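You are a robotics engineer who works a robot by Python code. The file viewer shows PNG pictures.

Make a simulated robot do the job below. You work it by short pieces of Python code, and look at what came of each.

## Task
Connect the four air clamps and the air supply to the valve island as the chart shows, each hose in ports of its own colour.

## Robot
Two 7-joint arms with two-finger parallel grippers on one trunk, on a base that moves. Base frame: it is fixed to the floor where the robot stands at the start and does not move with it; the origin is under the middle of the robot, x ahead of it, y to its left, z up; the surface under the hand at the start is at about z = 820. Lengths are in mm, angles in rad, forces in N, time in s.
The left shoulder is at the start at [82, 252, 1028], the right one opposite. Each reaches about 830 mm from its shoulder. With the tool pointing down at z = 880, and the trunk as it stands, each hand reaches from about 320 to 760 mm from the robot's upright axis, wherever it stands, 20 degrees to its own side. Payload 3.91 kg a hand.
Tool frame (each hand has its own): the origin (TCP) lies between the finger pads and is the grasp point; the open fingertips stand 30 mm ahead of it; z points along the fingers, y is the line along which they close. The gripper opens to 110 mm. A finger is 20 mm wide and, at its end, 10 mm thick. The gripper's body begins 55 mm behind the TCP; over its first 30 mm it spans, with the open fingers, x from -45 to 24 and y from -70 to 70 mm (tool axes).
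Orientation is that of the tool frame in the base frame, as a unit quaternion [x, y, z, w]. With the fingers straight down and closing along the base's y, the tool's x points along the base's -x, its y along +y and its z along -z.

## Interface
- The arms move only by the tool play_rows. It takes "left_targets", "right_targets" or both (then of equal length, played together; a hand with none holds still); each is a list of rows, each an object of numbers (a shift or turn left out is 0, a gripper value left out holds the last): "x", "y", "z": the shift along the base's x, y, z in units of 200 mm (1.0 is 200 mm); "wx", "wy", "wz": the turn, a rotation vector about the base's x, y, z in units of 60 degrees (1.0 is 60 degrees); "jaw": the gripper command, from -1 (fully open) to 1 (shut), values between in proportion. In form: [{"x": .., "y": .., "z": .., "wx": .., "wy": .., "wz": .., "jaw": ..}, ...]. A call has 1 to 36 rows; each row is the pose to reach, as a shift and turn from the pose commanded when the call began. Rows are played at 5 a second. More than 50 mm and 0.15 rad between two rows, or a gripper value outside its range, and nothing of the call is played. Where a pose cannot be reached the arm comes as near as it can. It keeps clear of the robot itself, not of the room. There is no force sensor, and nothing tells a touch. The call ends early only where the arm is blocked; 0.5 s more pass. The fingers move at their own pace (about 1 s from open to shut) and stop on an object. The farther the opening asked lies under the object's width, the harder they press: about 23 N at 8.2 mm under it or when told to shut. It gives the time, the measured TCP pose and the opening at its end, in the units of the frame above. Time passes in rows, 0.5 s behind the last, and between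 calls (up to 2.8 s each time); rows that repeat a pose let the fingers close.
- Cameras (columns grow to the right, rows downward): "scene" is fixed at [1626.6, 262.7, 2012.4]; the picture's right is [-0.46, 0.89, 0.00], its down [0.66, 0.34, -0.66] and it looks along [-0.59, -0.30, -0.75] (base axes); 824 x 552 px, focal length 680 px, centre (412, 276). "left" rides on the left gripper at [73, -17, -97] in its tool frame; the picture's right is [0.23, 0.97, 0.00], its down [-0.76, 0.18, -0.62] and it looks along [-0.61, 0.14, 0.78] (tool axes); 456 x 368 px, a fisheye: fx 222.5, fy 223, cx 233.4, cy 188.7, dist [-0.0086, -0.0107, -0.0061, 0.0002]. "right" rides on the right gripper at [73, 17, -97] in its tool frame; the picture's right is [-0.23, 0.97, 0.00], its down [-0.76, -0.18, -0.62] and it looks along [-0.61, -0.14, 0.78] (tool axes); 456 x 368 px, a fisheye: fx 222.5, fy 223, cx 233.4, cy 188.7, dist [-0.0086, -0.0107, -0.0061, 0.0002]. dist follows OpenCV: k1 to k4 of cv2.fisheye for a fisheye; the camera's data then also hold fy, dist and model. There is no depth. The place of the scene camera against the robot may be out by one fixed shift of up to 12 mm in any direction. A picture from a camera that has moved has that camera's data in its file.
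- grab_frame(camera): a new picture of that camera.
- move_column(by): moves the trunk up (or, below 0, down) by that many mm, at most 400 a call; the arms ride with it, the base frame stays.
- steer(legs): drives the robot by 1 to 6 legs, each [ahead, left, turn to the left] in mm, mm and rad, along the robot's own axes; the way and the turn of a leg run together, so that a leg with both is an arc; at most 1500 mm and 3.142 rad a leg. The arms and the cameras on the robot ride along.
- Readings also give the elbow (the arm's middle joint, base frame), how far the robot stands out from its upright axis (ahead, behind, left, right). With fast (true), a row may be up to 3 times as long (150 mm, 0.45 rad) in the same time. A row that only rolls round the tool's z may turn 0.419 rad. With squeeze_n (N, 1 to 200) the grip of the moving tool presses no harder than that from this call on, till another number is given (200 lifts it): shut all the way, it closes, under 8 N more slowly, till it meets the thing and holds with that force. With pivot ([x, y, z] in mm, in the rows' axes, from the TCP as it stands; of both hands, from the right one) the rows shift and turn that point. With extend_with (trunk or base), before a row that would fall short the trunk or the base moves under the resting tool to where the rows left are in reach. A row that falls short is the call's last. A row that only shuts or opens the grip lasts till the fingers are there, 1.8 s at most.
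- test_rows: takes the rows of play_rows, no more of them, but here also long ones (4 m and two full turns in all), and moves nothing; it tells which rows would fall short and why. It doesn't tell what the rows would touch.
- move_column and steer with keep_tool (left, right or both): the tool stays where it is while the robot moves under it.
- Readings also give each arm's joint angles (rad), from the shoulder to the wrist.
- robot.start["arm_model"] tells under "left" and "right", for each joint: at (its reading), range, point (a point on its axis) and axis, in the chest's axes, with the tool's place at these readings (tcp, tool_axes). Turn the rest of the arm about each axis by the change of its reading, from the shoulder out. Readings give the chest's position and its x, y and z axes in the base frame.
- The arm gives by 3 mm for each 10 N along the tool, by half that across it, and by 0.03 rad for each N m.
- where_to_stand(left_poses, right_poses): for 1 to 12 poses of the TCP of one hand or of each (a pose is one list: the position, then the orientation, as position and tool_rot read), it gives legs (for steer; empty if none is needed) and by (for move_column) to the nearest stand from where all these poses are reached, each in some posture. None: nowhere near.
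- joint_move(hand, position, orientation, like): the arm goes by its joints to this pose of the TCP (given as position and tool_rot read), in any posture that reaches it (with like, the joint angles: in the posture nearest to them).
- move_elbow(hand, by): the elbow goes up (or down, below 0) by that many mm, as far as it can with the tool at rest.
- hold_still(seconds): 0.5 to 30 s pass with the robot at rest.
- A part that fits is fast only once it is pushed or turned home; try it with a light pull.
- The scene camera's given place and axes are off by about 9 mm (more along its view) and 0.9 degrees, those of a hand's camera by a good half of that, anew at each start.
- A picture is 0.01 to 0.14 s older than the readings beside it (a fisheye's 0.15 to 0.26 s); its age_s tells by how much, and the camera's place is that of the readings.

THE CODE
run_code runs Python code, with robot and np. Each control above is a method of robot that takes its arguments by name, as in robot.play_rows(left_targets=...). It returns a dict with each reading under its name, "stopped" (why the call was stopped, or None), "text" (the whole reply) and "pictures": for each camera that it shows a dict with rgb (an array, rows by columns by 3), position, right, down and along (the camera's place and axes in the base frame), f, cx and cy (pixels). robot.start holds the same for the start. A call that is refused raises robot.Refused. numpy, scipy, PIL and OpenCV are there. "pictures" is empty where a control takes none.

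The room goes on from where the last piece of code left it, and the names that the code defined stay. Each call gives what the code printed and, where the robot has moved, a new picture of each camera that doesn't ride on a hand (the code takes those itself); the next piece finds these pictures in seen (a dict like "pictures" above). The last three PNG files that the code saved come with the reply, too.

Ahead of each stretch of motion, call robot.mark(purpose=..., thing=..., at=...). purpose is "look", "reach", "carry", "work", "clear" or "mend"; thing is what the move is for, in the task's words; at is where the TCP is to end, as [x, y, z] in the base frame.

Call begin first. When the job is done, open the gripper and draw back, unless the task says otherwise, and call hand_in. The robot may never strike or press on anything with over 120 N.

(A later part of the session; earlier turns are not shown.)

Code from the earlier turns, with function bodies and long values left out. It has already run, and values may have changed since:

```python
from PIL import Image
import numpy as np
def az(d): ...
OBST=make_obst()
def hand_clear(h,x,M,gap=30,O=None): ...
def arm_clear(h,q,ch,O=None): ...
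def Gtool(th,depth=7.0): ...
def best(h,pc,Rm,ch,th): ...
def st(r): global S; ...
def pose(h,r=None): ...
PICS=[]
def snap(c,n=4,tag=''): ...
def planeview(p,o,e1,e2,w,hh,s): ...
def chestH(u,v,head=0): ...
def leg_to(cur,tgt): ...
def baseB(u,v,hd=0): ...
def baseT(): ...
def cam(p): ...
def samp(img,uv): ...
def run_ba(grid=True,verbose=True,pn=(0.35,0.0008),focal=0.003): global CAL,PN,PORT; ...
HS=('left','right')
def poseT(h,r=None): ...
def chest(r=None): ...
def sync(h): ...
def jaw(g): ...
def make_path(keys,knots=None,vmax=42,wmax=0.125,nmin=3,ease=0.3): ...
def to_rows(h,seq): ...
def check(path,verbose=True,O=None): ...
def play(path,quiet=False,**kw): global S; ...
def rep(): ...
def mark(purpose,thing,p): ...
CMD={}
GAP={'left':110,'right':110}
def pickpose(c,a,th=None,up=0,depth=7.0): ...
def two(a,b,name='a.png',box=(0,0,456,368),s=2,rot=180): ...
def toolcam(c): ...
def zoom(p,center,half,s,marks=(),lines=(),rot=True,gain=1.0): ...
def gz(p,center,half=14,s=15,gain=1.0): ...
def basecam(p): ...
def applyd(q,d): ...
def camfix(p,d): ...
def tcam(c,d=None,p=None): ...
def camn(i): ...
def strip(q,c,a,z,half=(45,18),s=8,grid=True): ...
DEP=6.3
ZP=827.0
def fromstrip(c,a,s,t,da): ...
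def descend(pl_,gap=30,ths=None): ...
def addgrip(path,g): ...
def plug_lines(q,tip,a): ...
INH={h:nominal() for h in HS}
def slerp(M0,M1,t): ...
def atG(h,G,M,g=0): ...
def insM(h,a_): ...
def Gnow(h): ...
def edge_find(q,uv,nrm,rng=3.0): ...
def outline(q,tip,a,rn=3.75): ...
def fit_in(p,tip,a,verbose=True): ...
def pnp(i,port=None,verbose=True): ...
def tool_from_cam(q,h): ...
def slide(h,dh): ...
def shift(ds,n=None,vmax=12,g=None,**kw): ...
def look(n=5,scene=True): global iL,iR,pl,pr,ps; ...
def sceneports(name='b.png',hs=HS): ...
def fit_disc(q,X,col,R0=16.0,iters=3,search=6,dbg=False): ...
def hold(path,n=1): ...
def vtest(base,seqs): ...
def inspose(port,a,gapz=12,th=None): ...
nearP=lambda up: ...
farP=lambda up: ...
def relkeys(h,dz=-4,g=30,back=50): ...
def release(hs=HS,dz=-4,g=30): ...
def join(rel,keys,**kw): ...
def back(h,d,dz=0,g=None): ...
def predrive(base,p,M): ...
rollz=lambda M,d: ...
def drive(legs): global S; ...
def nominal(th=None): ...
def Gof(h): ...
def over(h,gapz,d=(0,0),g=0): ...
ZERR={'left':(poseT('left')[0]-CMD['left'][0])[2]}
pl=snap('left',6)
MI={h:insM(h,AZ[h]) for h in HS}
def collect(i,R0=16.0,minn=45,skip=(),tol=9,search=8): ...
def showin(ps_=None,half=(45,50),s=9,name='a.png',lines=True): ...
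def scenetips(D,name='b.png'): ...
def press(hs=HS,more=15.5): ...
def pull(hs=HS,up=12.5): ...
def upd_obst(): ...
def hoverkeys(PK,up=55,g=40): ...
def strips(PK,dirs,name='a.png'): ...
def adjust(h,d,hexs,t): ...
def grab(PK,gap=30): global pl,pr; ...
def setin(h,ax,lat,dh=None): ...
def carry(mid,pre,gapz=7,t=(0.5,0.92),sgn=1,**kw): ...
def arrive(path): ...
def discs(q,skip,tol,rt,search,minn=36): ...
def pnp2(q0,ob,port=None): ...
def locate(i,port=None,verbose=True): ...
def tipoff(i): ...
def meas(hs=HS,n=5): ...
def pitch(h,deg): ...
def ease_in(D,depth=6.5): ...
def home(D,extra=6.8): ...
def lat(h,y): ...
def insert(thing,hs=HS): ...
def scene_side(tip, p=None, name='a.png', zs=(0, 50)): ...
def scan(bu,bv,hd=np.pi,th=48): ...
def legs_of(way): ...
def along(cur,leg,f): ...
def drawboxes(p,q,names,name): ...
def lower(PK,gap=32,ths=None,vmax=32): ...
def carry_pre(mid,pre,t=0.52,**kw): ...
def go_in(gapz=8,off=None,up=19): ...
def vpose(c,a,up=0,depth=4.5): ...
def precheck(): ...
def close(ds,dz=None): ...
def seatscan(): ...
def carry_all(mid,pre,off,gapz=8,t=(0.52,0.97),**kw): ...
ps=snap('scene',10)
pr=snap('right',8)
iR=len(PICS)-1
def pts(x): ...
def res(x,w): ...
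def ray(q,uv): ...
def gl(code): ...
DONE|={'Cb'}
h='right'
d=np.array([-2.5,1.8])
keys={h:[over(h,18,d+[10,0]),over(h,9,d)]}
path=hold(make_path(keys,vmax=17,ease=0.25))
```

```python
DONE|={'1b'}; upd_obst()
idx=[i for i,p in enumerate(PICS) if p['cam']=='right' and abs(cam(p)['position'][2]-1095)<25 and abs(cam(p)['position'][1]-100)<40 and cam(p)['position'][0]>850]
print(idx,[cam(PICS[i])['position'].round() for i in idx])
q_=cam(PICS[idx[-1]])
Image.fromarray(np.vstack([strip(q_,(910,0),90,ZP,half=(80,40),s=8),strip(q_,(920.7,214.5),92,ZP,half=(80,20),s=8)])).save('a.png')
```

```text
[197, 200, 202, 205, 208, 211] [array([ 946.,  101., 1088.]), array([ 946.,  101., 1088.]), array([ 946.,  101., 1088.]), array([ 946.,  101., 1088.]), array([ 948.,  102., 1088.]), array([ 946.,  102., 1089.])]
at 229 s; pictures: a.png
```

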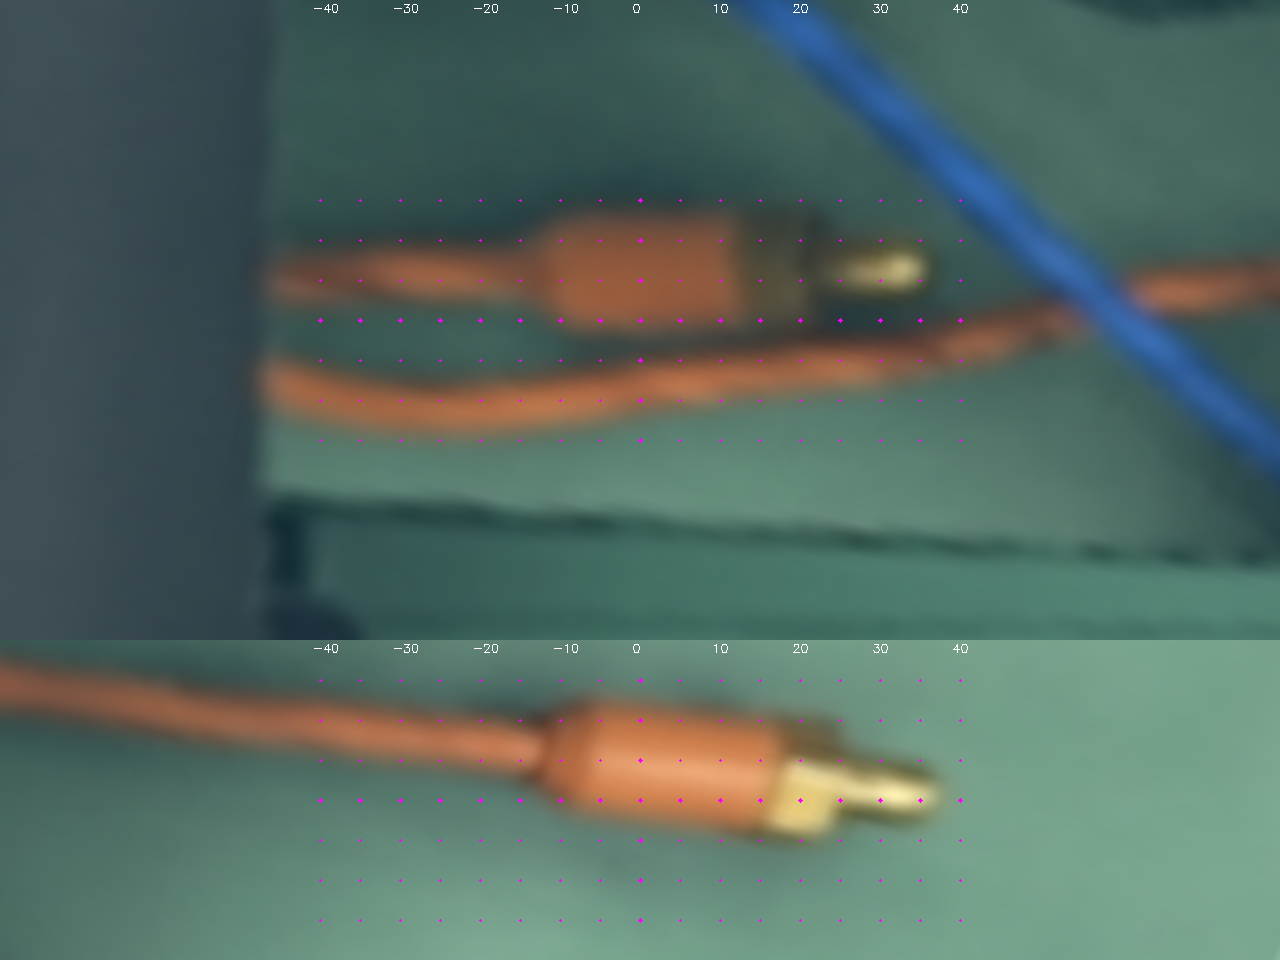

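```python
On={k:v for k,v in OBST.items() if k!='table'}
print([(a_,round(float(x_[0]),1),x_[1]) for a_ in (85,90,95,99) for x_ in [hand_clear('right',*pickpose((917.5,218,ZP),a_,48,depth=DEP),32,O=On)]])
THH={'left':48,'right':48}
PK={'left':(np.array([941,-286,ZP]),-90),'right':(np.array([917.8,218,ZP]),93)}
hv=hoverkeys(PK,g=36)
h='right'; b_=back(h,62,-4,30); p2,M2,g=hv[h][0]
kr={h:[b_,(np.array([850,30,965.]),slerp(b_[1],M2,0.12),36),(np.array([905,125,958.]),slerp(b_[1],M2,0.58),36),hv[h][0]]}
pR=join(release(('right',)),kr,vmax=40,wmax=0.14,ease=0.2)['right']
pm=0.5*(CMD['left'][0]+hv['left'][0][0])+[8,0,10]
pL=make_path({'left':[(pm,hv['left'][0][1],36),hv['left'][0]]},vmax=16,ease=0.3)['left']
print(len(pL),len(pR))
pL=[(*CMD['left'],GAP['left'])]*(len(pR)-len(pL))+list(pL)
path=hold({'left':pL,'right':pR}); rp=check(path)
for h in HS: print([int(hand_clear(h,p,M,g,O=On)[0]) for p,M,g in path[h]])
```

```text
[(85, 3.2, 'redB'), (90, 9.5, 'redB'), (95, 12.5, 'redB'), (99, 15.9, 'redB')]
18 25
left rows 26 arm (92, 'redD', 10, 0) hand (40, 'redD', 56, 11) margin 0.16 err 0.000 [ 1.89  0.29 -2.03  1.76  1.41 -1.85 -0.07] sw 108
right rows 26 arm (83, 'plug2o', 10, 1) hand (3, 'plug1b', 83, 0) margin 0.32 err 0.000 [ 2.04  0.55 -2.25  1.87  1.29 -1.66 -0.26] sw 119
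arm-arm 128
every row is in reach
[60, 60, 60, 60, 60, 60, 60, 58, 54, 48, 43, 39, 40, 43, 45, 51, 60, 55, 49, 47, 46, 46, 46, 48, 49, 49]
[-4, 7, 11, 15, 27, 42, 69, 77, 80, 84, 87, 91, 90, 85, 80, 75, 69, 63, 58, 53, 50, 48, 46, 44, 43, 43]
at 229 s; pictures: scene
```

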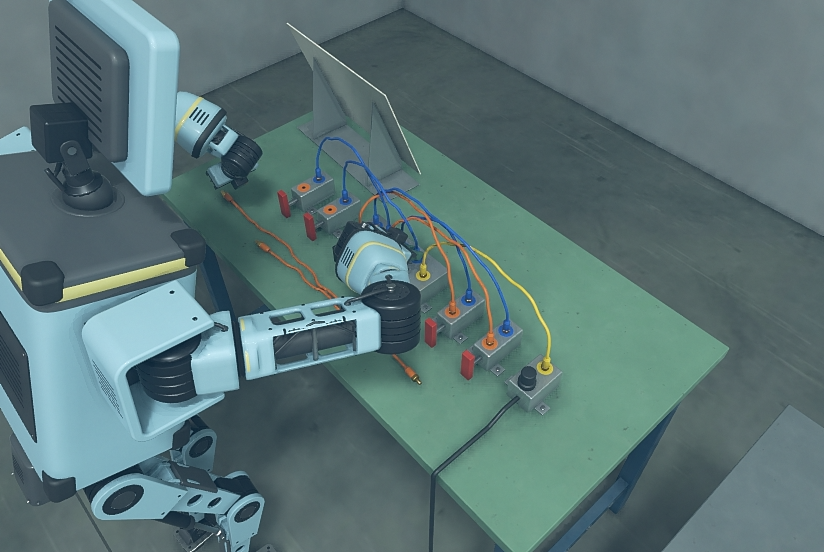

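```python
k=7
mark('clear','blue hose, valve 1 to clamp C',path['right'][k-1][0])
play({'right':path['right'][:k]},quiet=True)
mark('reach','orange hose',path['right'][-1][0])
play({h:path[h][k:] for h in HS})
look(5); strips(PK,{'left':-90,'right':88}); two(pl,pr,'b.png')
```

```text
["right joints allow a turn about the tool's z of: [2.967, -5.061]"]
["left joints allow a turn about the tool's z of: [2.793, -2.967]", "right joints allow a turn about the tool's z of: [3.316, -2.793]"]
left p [ 940.1 -273.4  905.9] err [-0.9 -0.7  1.2] [-0.  2.  2.] gap 36.0 q [ 1.94  0.27 -2.1   1.76  1.46 -1.79 -0.06] sw 112 clr 121 redC
right p [918.9 205.1 904.5] err [ 0.4  0.3 -0.2] [ 3. -1.  5.] gap 36.0 q [ 2.06  0.54 -2.27  1.87  1.31 -1.64 -0.26] sw 120 clr 112 redB
t 235.8 chest [1336.4  -95.3 1208.9]
at 236 s; pictures: scene, a.png, b.png
```

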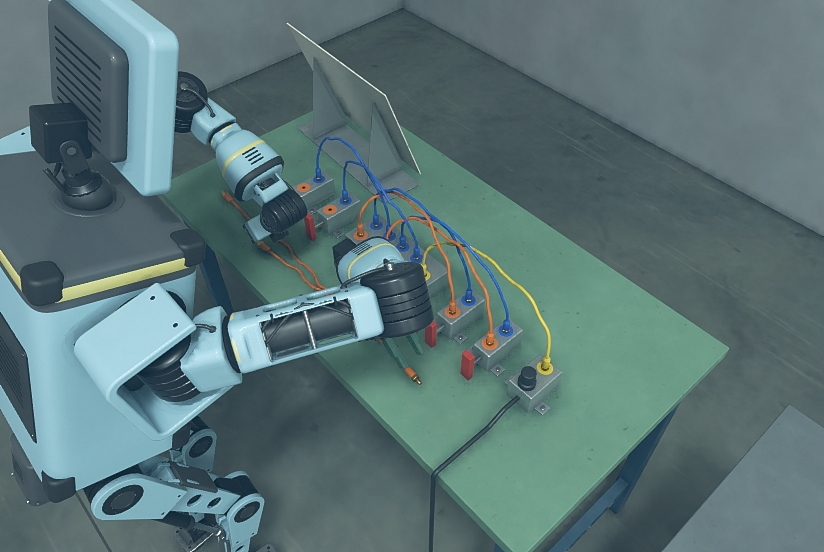

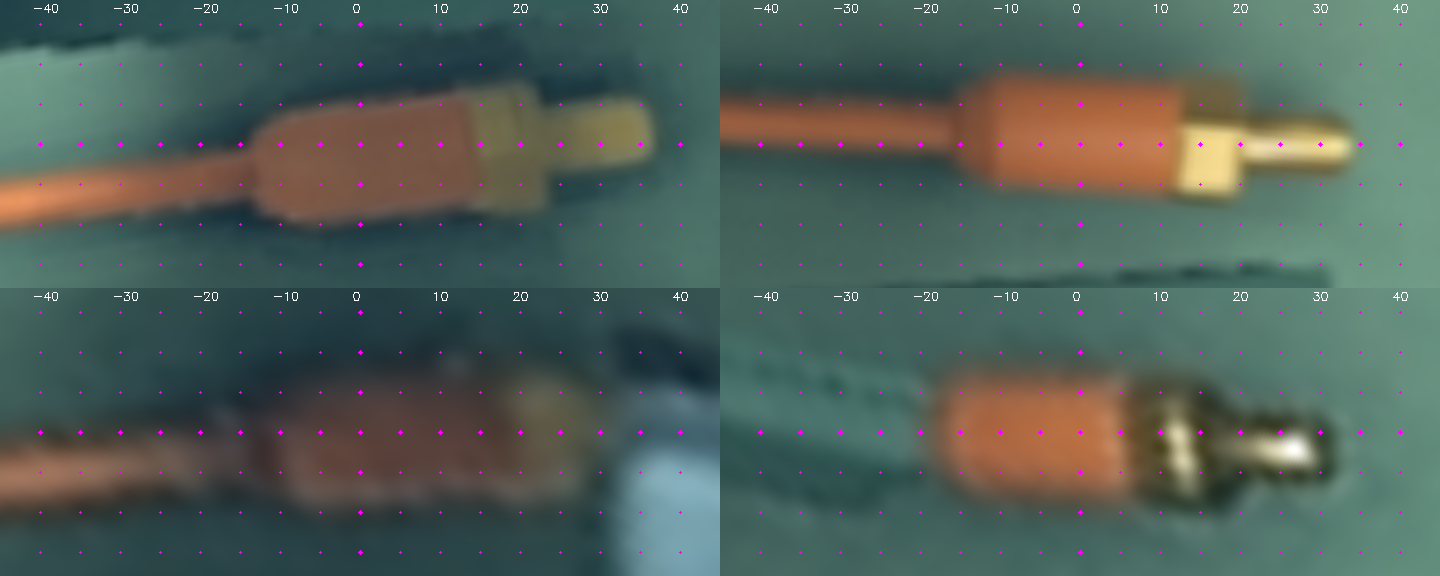

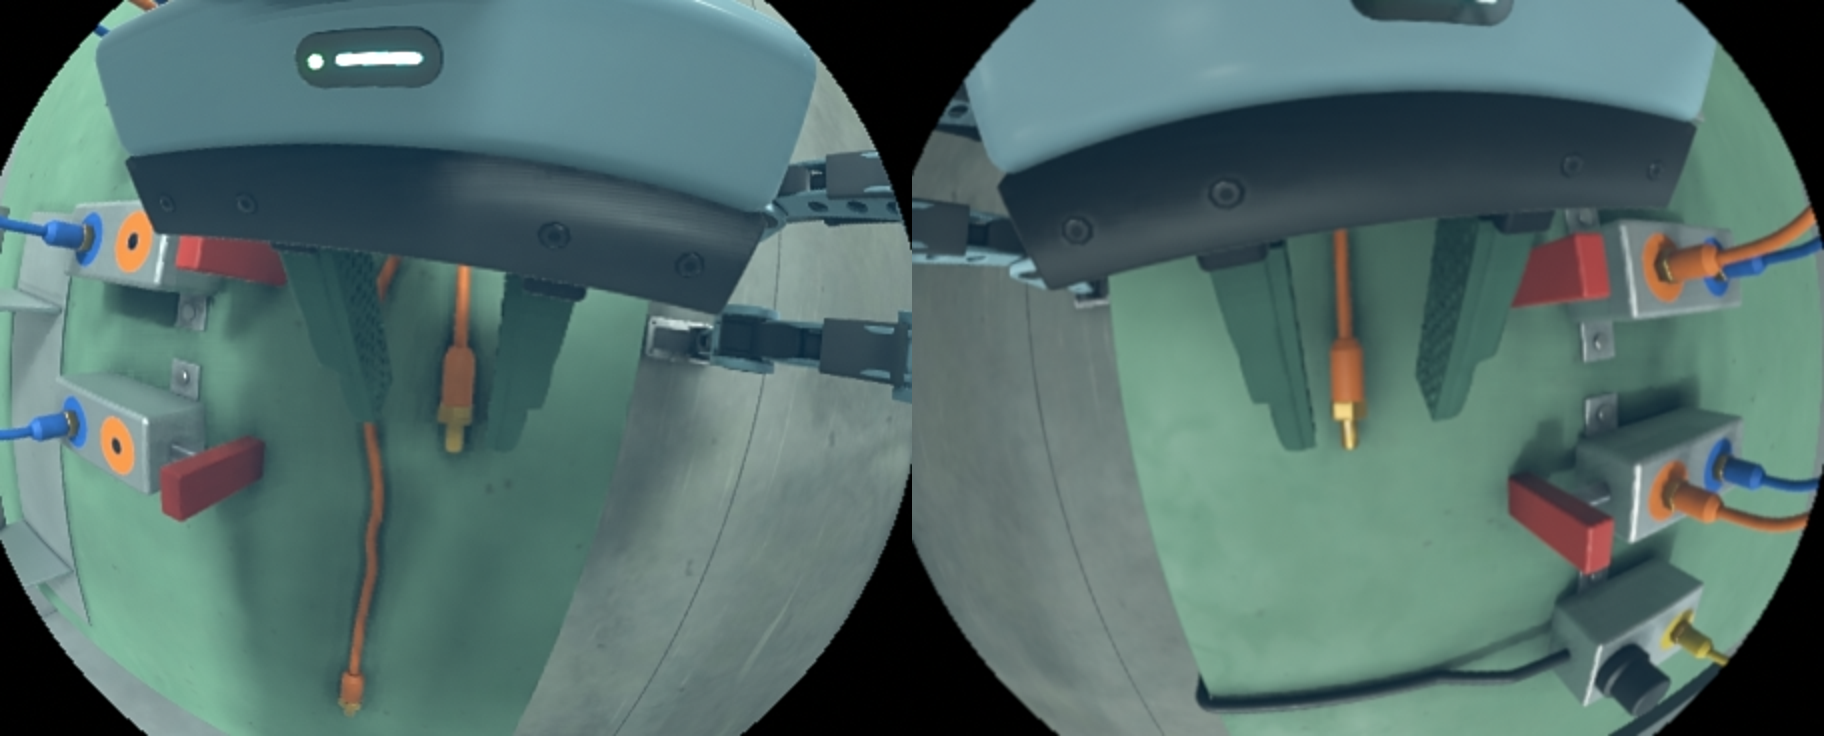

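```python
adjust('left',-90,14.0,-1.6); adjust('right',88,11.6,1.4)
PK={'left':(PK['left'][0]-[0,0,0.7],-86),'right':(PK['right'][0]-[0,0,0.5],91)}
path=lower(PK,gap=30,vmax=24); rp=check(path)
mark('reach','orange hose',path['right'][-1][0])
play(path); precheck()
```

```text
left rows 5 arm (79, 'redC', 10, 3) hand (14, 'table', 69, 4) margin 0.23 err 0.000 [ 1.83  0.22 -2.14  1.62  1.42 -1.73 -0.04] sw 112
right rows 5 arm (73, 'redB', 10, 3) hand (9, 'redB', 2, 4) margin 0.29 err 0.000 [ 1.92  0.49 -2.27  1.74  1.25 -1.59 -0.23] sw 120
arm-arm 127
every row is in reach
["left joints allow a turn about the tool's z of: [2.967, -3.142]", "right joints allow a turn about the tool's z of: [3.491, -2.793]"]
left p [ 938.6 -273.9  848.7] err [ 0.1 -0.2 -0.3] [0. 1. 3.] gap 29.9 q [ 1.82  0.23 -2.13  1.62  1.41 -1.74 -0.04] sw 112 clr 79 redC
right p [918.  200.9 850.5] err [ 1.4 -2.5  1.3] [ 3. -2.  4.] gap 29.9 q [ 1.9   0.5  -2.24  1.74  1.23 -1.62 -0.24] sw 118 clr 75 redB
t 236.9 chest [1336.4  -95.3 1208.7]
left tip [20.12 -1.25 48.64] dia 7.69 hex [-0.15  0.62] sd 0.05 0.1 0.03
axial -0.80
right tip [20.44  1.99 48.93] dia 6.20 hex [ 0.21 -0.97] sd 0.18 0.13 0.12
axial -0.37
at 237 s; pictures: scene, b.png, a.png
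```

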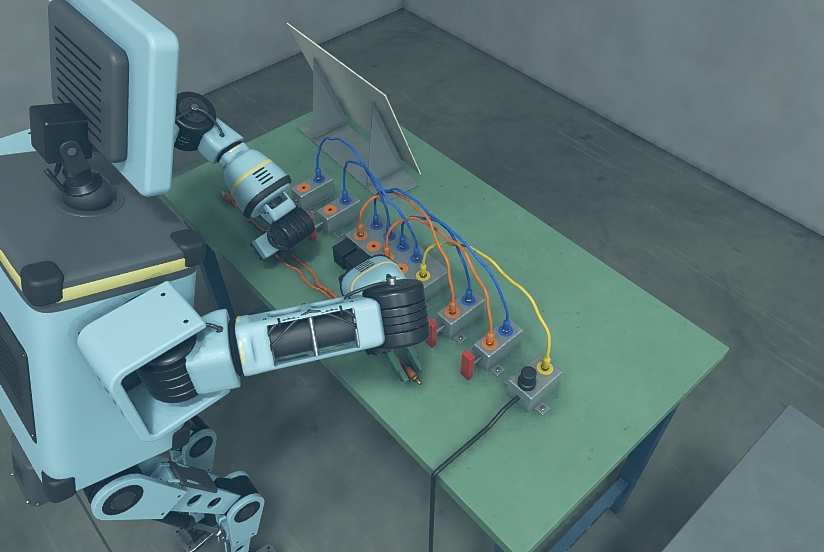

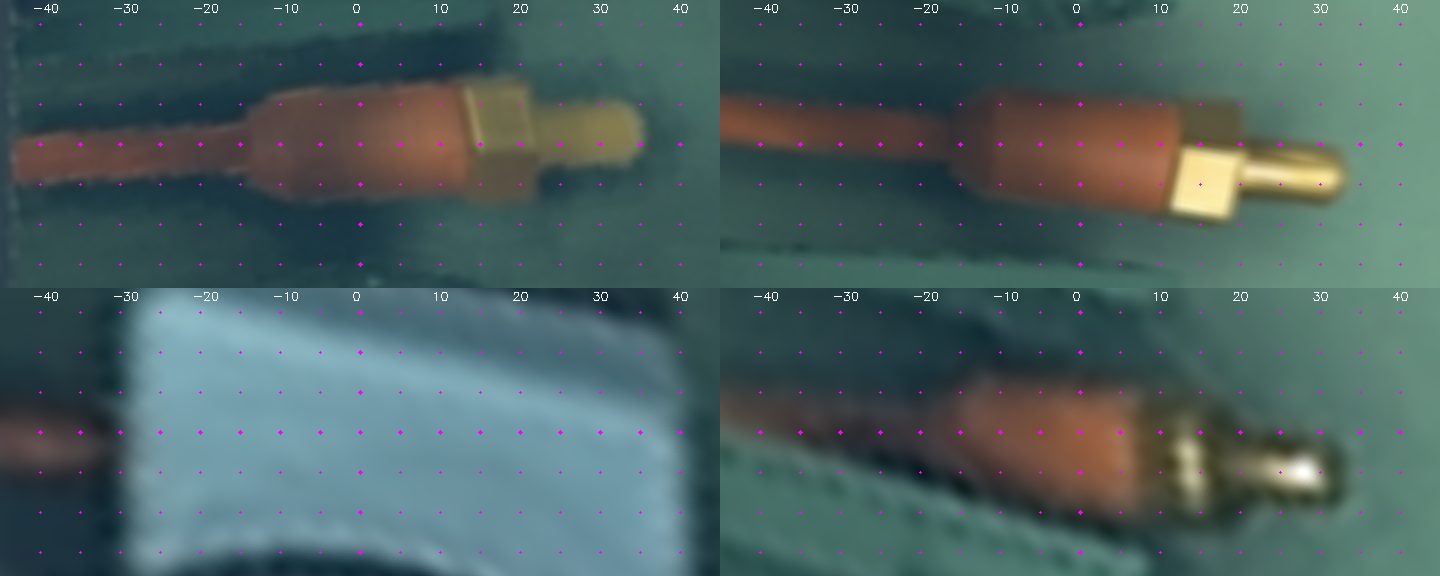

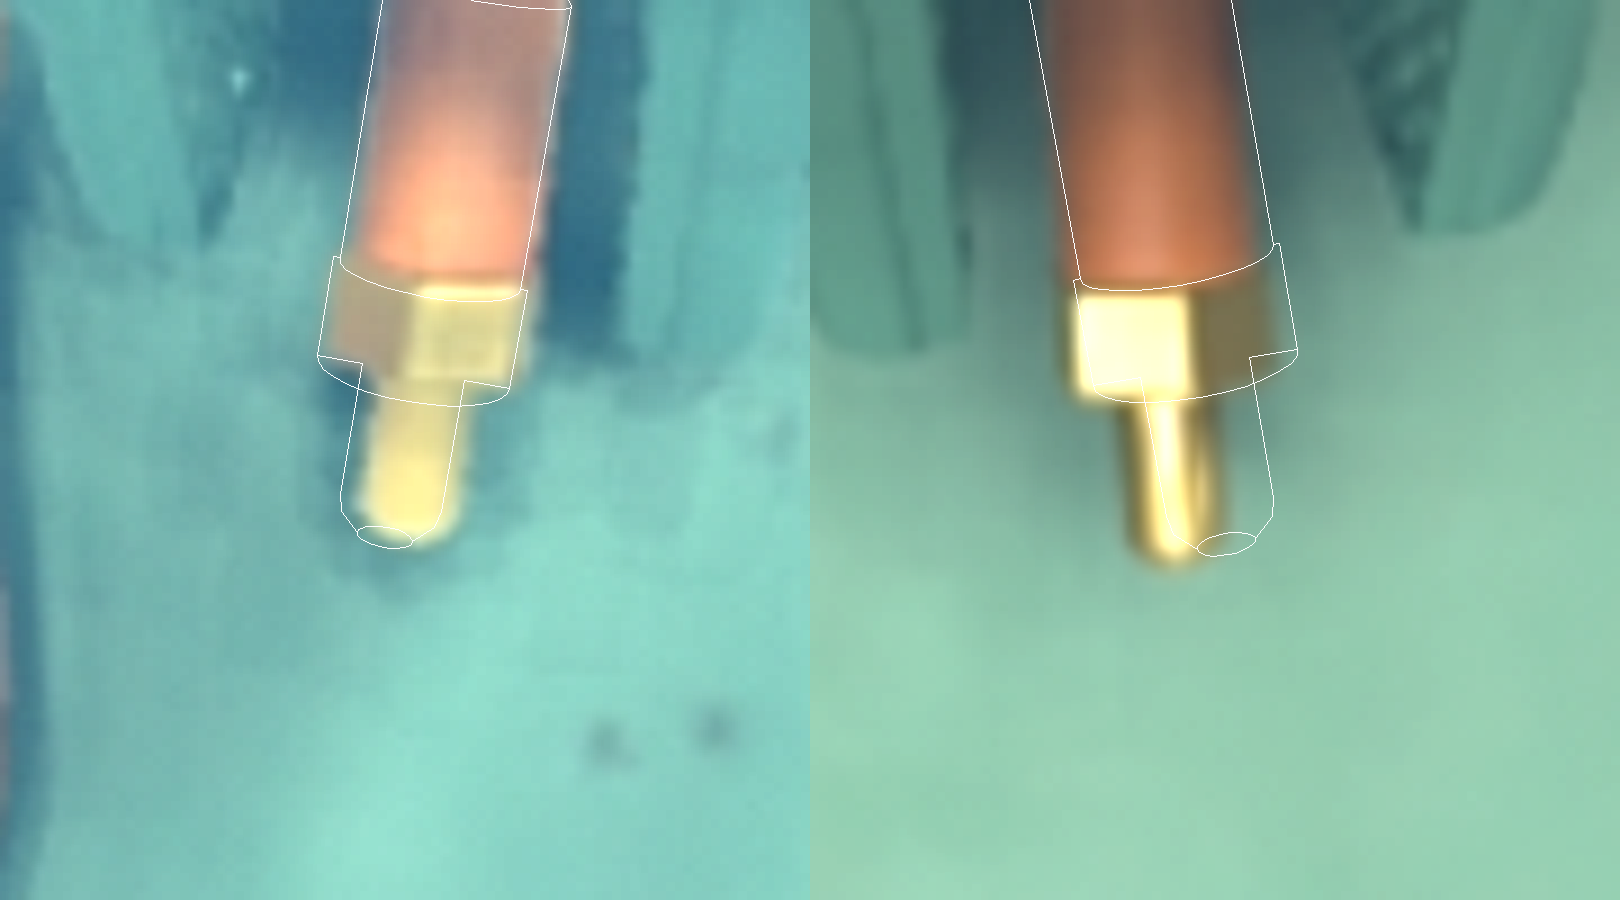

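```python
close({'left':-0.6,'right':-0.5},{'right':-1.3})
for h,z in (('left',-0.7),('right',-0.5)): ZERR[h]+=z; slide(h,0.7*z)
print(ZERR)
```

```text
["left joints allow a turn about the tool's z of: [2.967, -3.142]", "right joints allow a turn about the tool's z of: [3.491, -2.793]"]
left p [ 938.9 -273.9  849.1] err [ 0.5 -0.8  0.1] [-2.  1.  3.] gap 12.7 q [ 1.82  0.23 -2.13  1.62  1.41 -1.74 -0.04] sw 112 clr 80 redC
right p [917.8 200.3 850.4] err [ 1.2 -2.6  2.5] [ 4. -0.  3.] gap 12.7 q [ 1.9   0.5  -2.24  1.74  1.23 -1.62 -0.23] sw 118 clr 75 redB
t 237.8 chest [1335.9  -95.3 1208.8]
left tip [21.25  0.31 49.66] dia 7.97 hex [0.06 0.56] sd 0.06 0.08 0.09
axial 0.71 zerr 0.11
right tip [22.5  -0.08 50.78] dia 7.14 hex [ 0.54 -0.7 ] sd 0.25 0.07 0.06
axial 2.39 zerr 1.21
{'left': np.float64(-0.5856508279103536), 'right': np.float64(0.7143491720895554)}
at 238 s; pictures: scene, a.png
```

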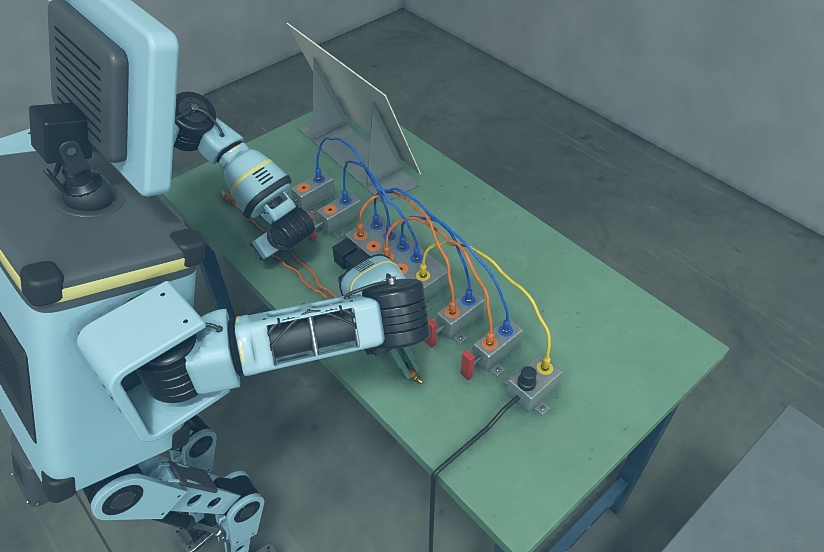

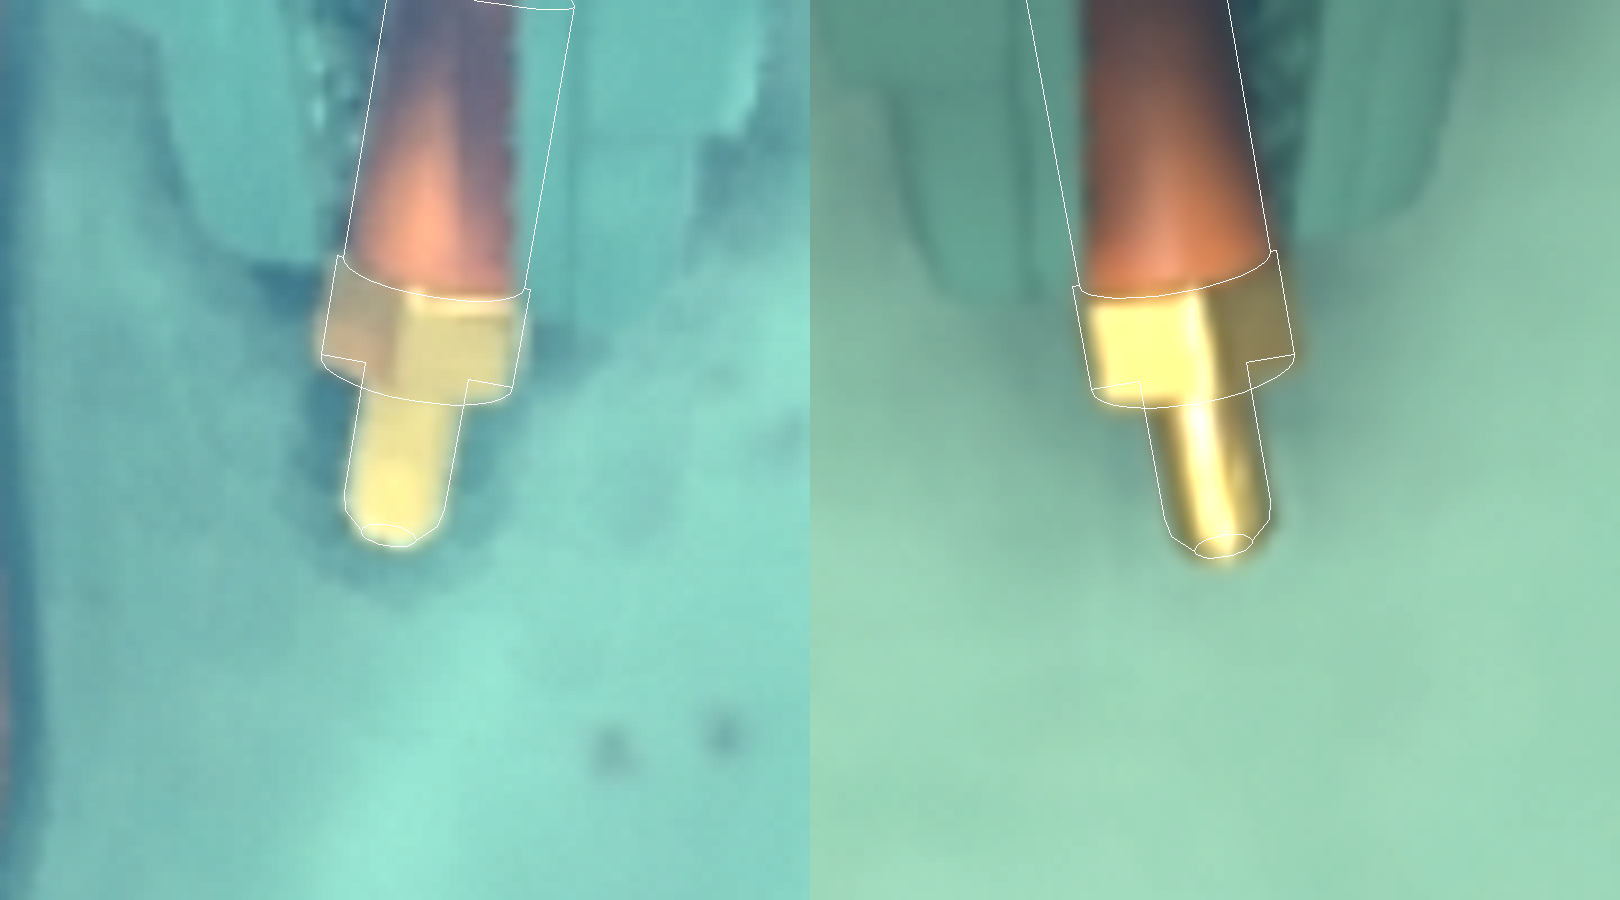

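```python
for h,dh,y in (('left',-0.5,0.35),('right',-0.8,-0.3)):
    t0,a_=nominal(THH[h]); t=fit_in({'left':pl,'right':pr}[h],t0,a_,verbose=False); setin(h,(t-t0)@a_,y,dh)
TARG={'left':'Co','right':'1o'}; seatscan()
AZ={'left':190,'right':180}
def carry_bow(via,ts,off,gapz=9,**kw):
    keys={}
    for h in HS:
        MI[h]=insM(h,AZ[h]); M0_=CMD[h][1]; d=np.array(off[h],float)
        keys[h]=[atG(h,G,slerp(M0_,MI[h],t)) for G,t in zip(via[h],ts)]+[over(h,21,d-10*az(AZ[h])[:2]),over(h,gapz,d)]
    path=hold(make_path(keys,vmax=30,wmax=0.135,ease=0.15)); rp=check(path,**kw)
    for A,B in zip(path['left'],path['right']):
        gl_,gr_=A[0]+A[1]@Gof('left'),B[0]+B[1]@Gof('right'); al=np.degrees(np.arcsin(np.clip(-(A[1]@INH['left'][1])[2],-1,1)))
        print(gl_.round(),gr_.round(),'chord %d alpha %d'%(np.linalg.norm(gl_-gr_),al),'tipz %d'%(A[0]+A[1]@INH['left'][0])[2],[int(hand_clear(h,x[0],x[1],13,O=On)[0]) for h,x in (('left',A),('right',B))])
    return path,rp
print(Gnow('left').round(1),Gnow('right').round(1))
via={'left':[(939,-285,853),(933,-277,895),(915,-262,936),(872,-247,956),(820,-240,951)],'right':[(919,213,853),(918,196,893),(905,155,930),(870,78,942),(820,22,938)]}
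path,rp=carry_bow(via,(0.13,0.33,0.55,0.8,0.98),{'left':(-0.5,1),'right':(-2.8,1.8)})
```

```text
left [(160, 16, 'redC'), (170, 17, 'redC'), (175, 18, 'redC'), (180, 20, 'redC'), (185, 18, 'redC'), (190, 17, 'redC'), (195, 16, 'redC'), (200, 16, 'redC')]
right [(160, 16, 'plug2o'), (170, 20, 'plug2o'), (175, 23, 'plug2o'), (180, 23, 'plug2o'), (185, 24, 'plug2o'), (190, 26, 'plug2o'), (195, 26, 'sol'), (200, 25, 'sol')]
[ 939.1 -286.9  826.8] [916.1 218.2 826. ]
left rows 25 arm (82, 'redC', 10, 0) hand (17, 'table', 69, 0) margin 0.28 err 0.000 [ 1.75  0.55 -1.81  1.85  0.48 -1.36  1.74] sw 96
right rows 25 arm (75, 'redB', 10, 0) hand (12, 'redB', 1, 0) margin 0.30 err 0.000 [ 1.68  0.54 -1.73  1.84  0.44 -1.27  1.58] sw 91
arm-arm 104
every row is in reach
[ 939. -287.  830.] [917. 218. 829.] chord 505 alpha 1 tipz 829 [25, 11]
[ 939. -287.  836.] [917. 217. 835.] chord 503 alpha 3 tipz 833 [26, 12]
[ 939. -286.  844.] [918. 215. 844.] chord 501 alpha 6 tipz 840 [26, 21]
[ 939. -285.  855.] [919. 212. 855.] chord 497 alpha 10 tipz 848 [35, 29]
[ 938. -283.  866.] [919. 209. 866.] chord 492 alpha 14 tipz 857 [50, 44]
[ 936. -281.  877.] [919. 205. 876.] chord 486 alpha 18 tipz 866 [66, 59]
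[ 934. -279.  888.] [919. 200. 887.] chord 478 alpha 22 tipz 874 [80, 62]
[ 932. -276.  899.] [918. 194. 896.] chord 470 alpha 27 tipz 882 [83, 64]
[ 929. -273.  909.] [915. 186. 907.] chord 459 alpha 32 tipz 890 [84, 67]
[ 925. -269.  920.] [912. 176. 917.] chord 445 alpha 36 tipz 899 [86, 70]
[ 920. -265.  930.] [909. 166. 925.] chord 430 alpha 41 tipz 906 [88, 74]
[ 914. -262.  937.] [905. 154. 930.] chord 415 alpha 46 tipz 911 [89, 76]
[ 908. -258.  942.] [900. 140. 934.] chord 398 alpha 51 tipz 914 [89, 79]
[ 900. -255.  947.] [893. 124. 937.] chord 379 alpha 56 tipz 917 [88, 84]
[ 890. -252.  952.] [885. 107. 939.] chord 359 alpha 61 tipz 920 [84, 89]
[ 880. -249.  955.] [877.  90. 941.] chord 339 alpha 66 tipz 922 [80, 96]
[ 869. -246.  956.] [867.  73. 942.] chord 319 alpha 71 tipz 923 [75, 91]
[ 855. -243.  956.] [855.  53. 942.] chord 297 alpha 77 tipz 922 [67, 81]
[ 840. -241.  955.] [840.  35. 941.] chord 276 alpha 83 tipz 920 [60, 74]
[ 823. -240.  952.] [823.  23. 939.] chord 263 alpha 87 tipz 916 [54, 69]
[ 802. -241.  944.] [802.  20. 936.] chord 260 alpha 89 tipz 909 [46, 55]
[ 783. -243.  933.] [781.  18. 931.] chord 261 alpha 89 tipz 898 [39, 40]
[ 773. -245.  924.] [771.  18. 924.] chord 262 alpha 90 tipz 888 [38, 31]
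[ 769. -246.  918.] [767.  18. 918.] chord 263 alpha 90 tipz 882 [35, 27]
[ 769. -246.  918.] [767.  18. 918.] chord 263 alpha 90 tipz 882 [35, 27]
at 238 s; pictures: scene
```

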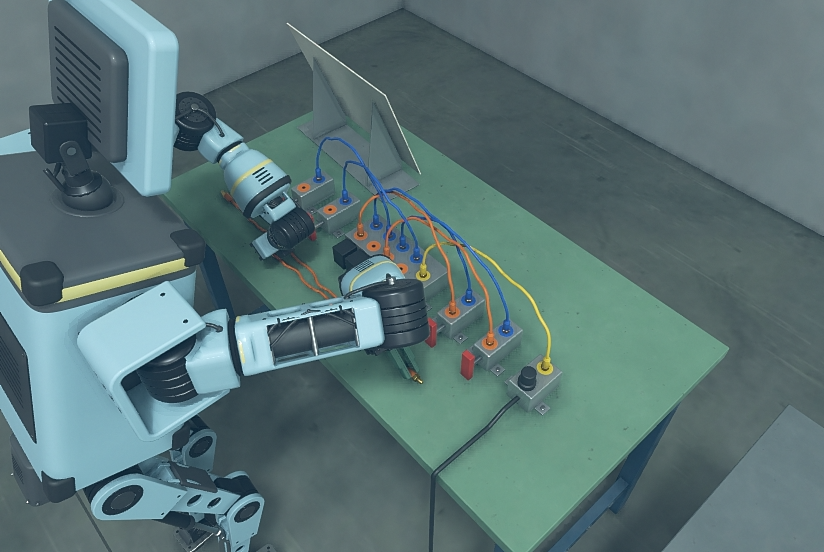

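```python
via={'left':[(939,-286,853),(933,-279,895),(915,-264,936),(872,-247,956),(820,-240,951)],'right':[(919,214.5,853),(918,198.5,893),(905,158,930),(870,78,942),(820,22,938)]}
import io,contextlib
with contextlib.redirect_stdout(io.StringIO()) as f_: path,rp=carry_bow(via,(0.13,0.33,0.55,0.8,0.98),{'left':(-0.5,1),'right':(-2.8,1.8)})
print('\n'.join(f_.getvalue().split('\n')[:4]))
mark('carry','orange hose, valve 1 to clamp C',path['right'][-1][0])
D=arrive(path)
Image.fromarray(ps['rgb']).crop((230,100,560,380)).resize((1320,1120),Image.LANCZOS).save('b.png')
```

```text
left rows 25 arm (82, 'redC', 10, 0) hand (17, 'table', 69, 0) margin 0.28 err 0.000 [ 1.74  0.55 -1.81  1.85  0.48 -1.36  1.74] sw 96
right rows 25 arm (75, 'redB', 10, 0) hand (12, 'redB', 1, 0) margin 0.29 err 0.000 [ 1.68  0.54 -1.73  1.84  0.44 -1.27  1.58] sw 92
arm-arm 104
every row is in reach
["left joints allow a turn about the tool's z of: [5.236, -2.618]", "right joints allow a turn about the tool's z of: [2.793, -5.236]"]
left p [ 789.4 -241.4  930.9] err [-1.   0.  -0.6] [-2. -0. -3.] gap 12.7 q [ 1.76  0.55 -1.83  1.85  0.48 -1.34  1.75] sw 97 clr 99 redC
right p [789.4  17.1 931.4] err [ 0.6 -0.9 -1.6] [-1. -2.  0.] gap 12.6 q [ 1.71  0.53 -1.78  1.84  0.46 -1.25  1.61] sw 94 clr 124 sol
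t 243.0 chest [1335.3  -96.2 1209.3]
 pnp ['Do', 'Co', '3o'] [ 1.75  0.72 -3.17] [ 1.7 -2.2 -1.1] res 0.04
left Co tip-port [ 2.08 -0.4  10.05] axis [ 0.    -0.001 -1.   ] tcp-cmd [ 2.59 -1.49  1.05]
 pnp ['3o', '1o'] [-0.07  0.5  -3.1 ] [ 0.6  1.5 -0.7] res 0.03
right 1o tip-port [0.58 0.12 8.2 ] axis [ 0.003 -0.    -1.   ] tcp-cmd [ 3.23 -1.64 -0.74]
model [21.43  0.27 49.15]
left tip [22.75  0.17 50.34] dia 7.35 hex [0.43 0.33] sd 0.1 0.09 0.04
model [22.79 -0.18 49.97]
right tip [23.08 -0.1  50.23] dia 7.73 hex [0.3  0.14] sd 0.09 0.24 0.04
at 243 s; pictures: scene, a.png, c.png, b.png
```

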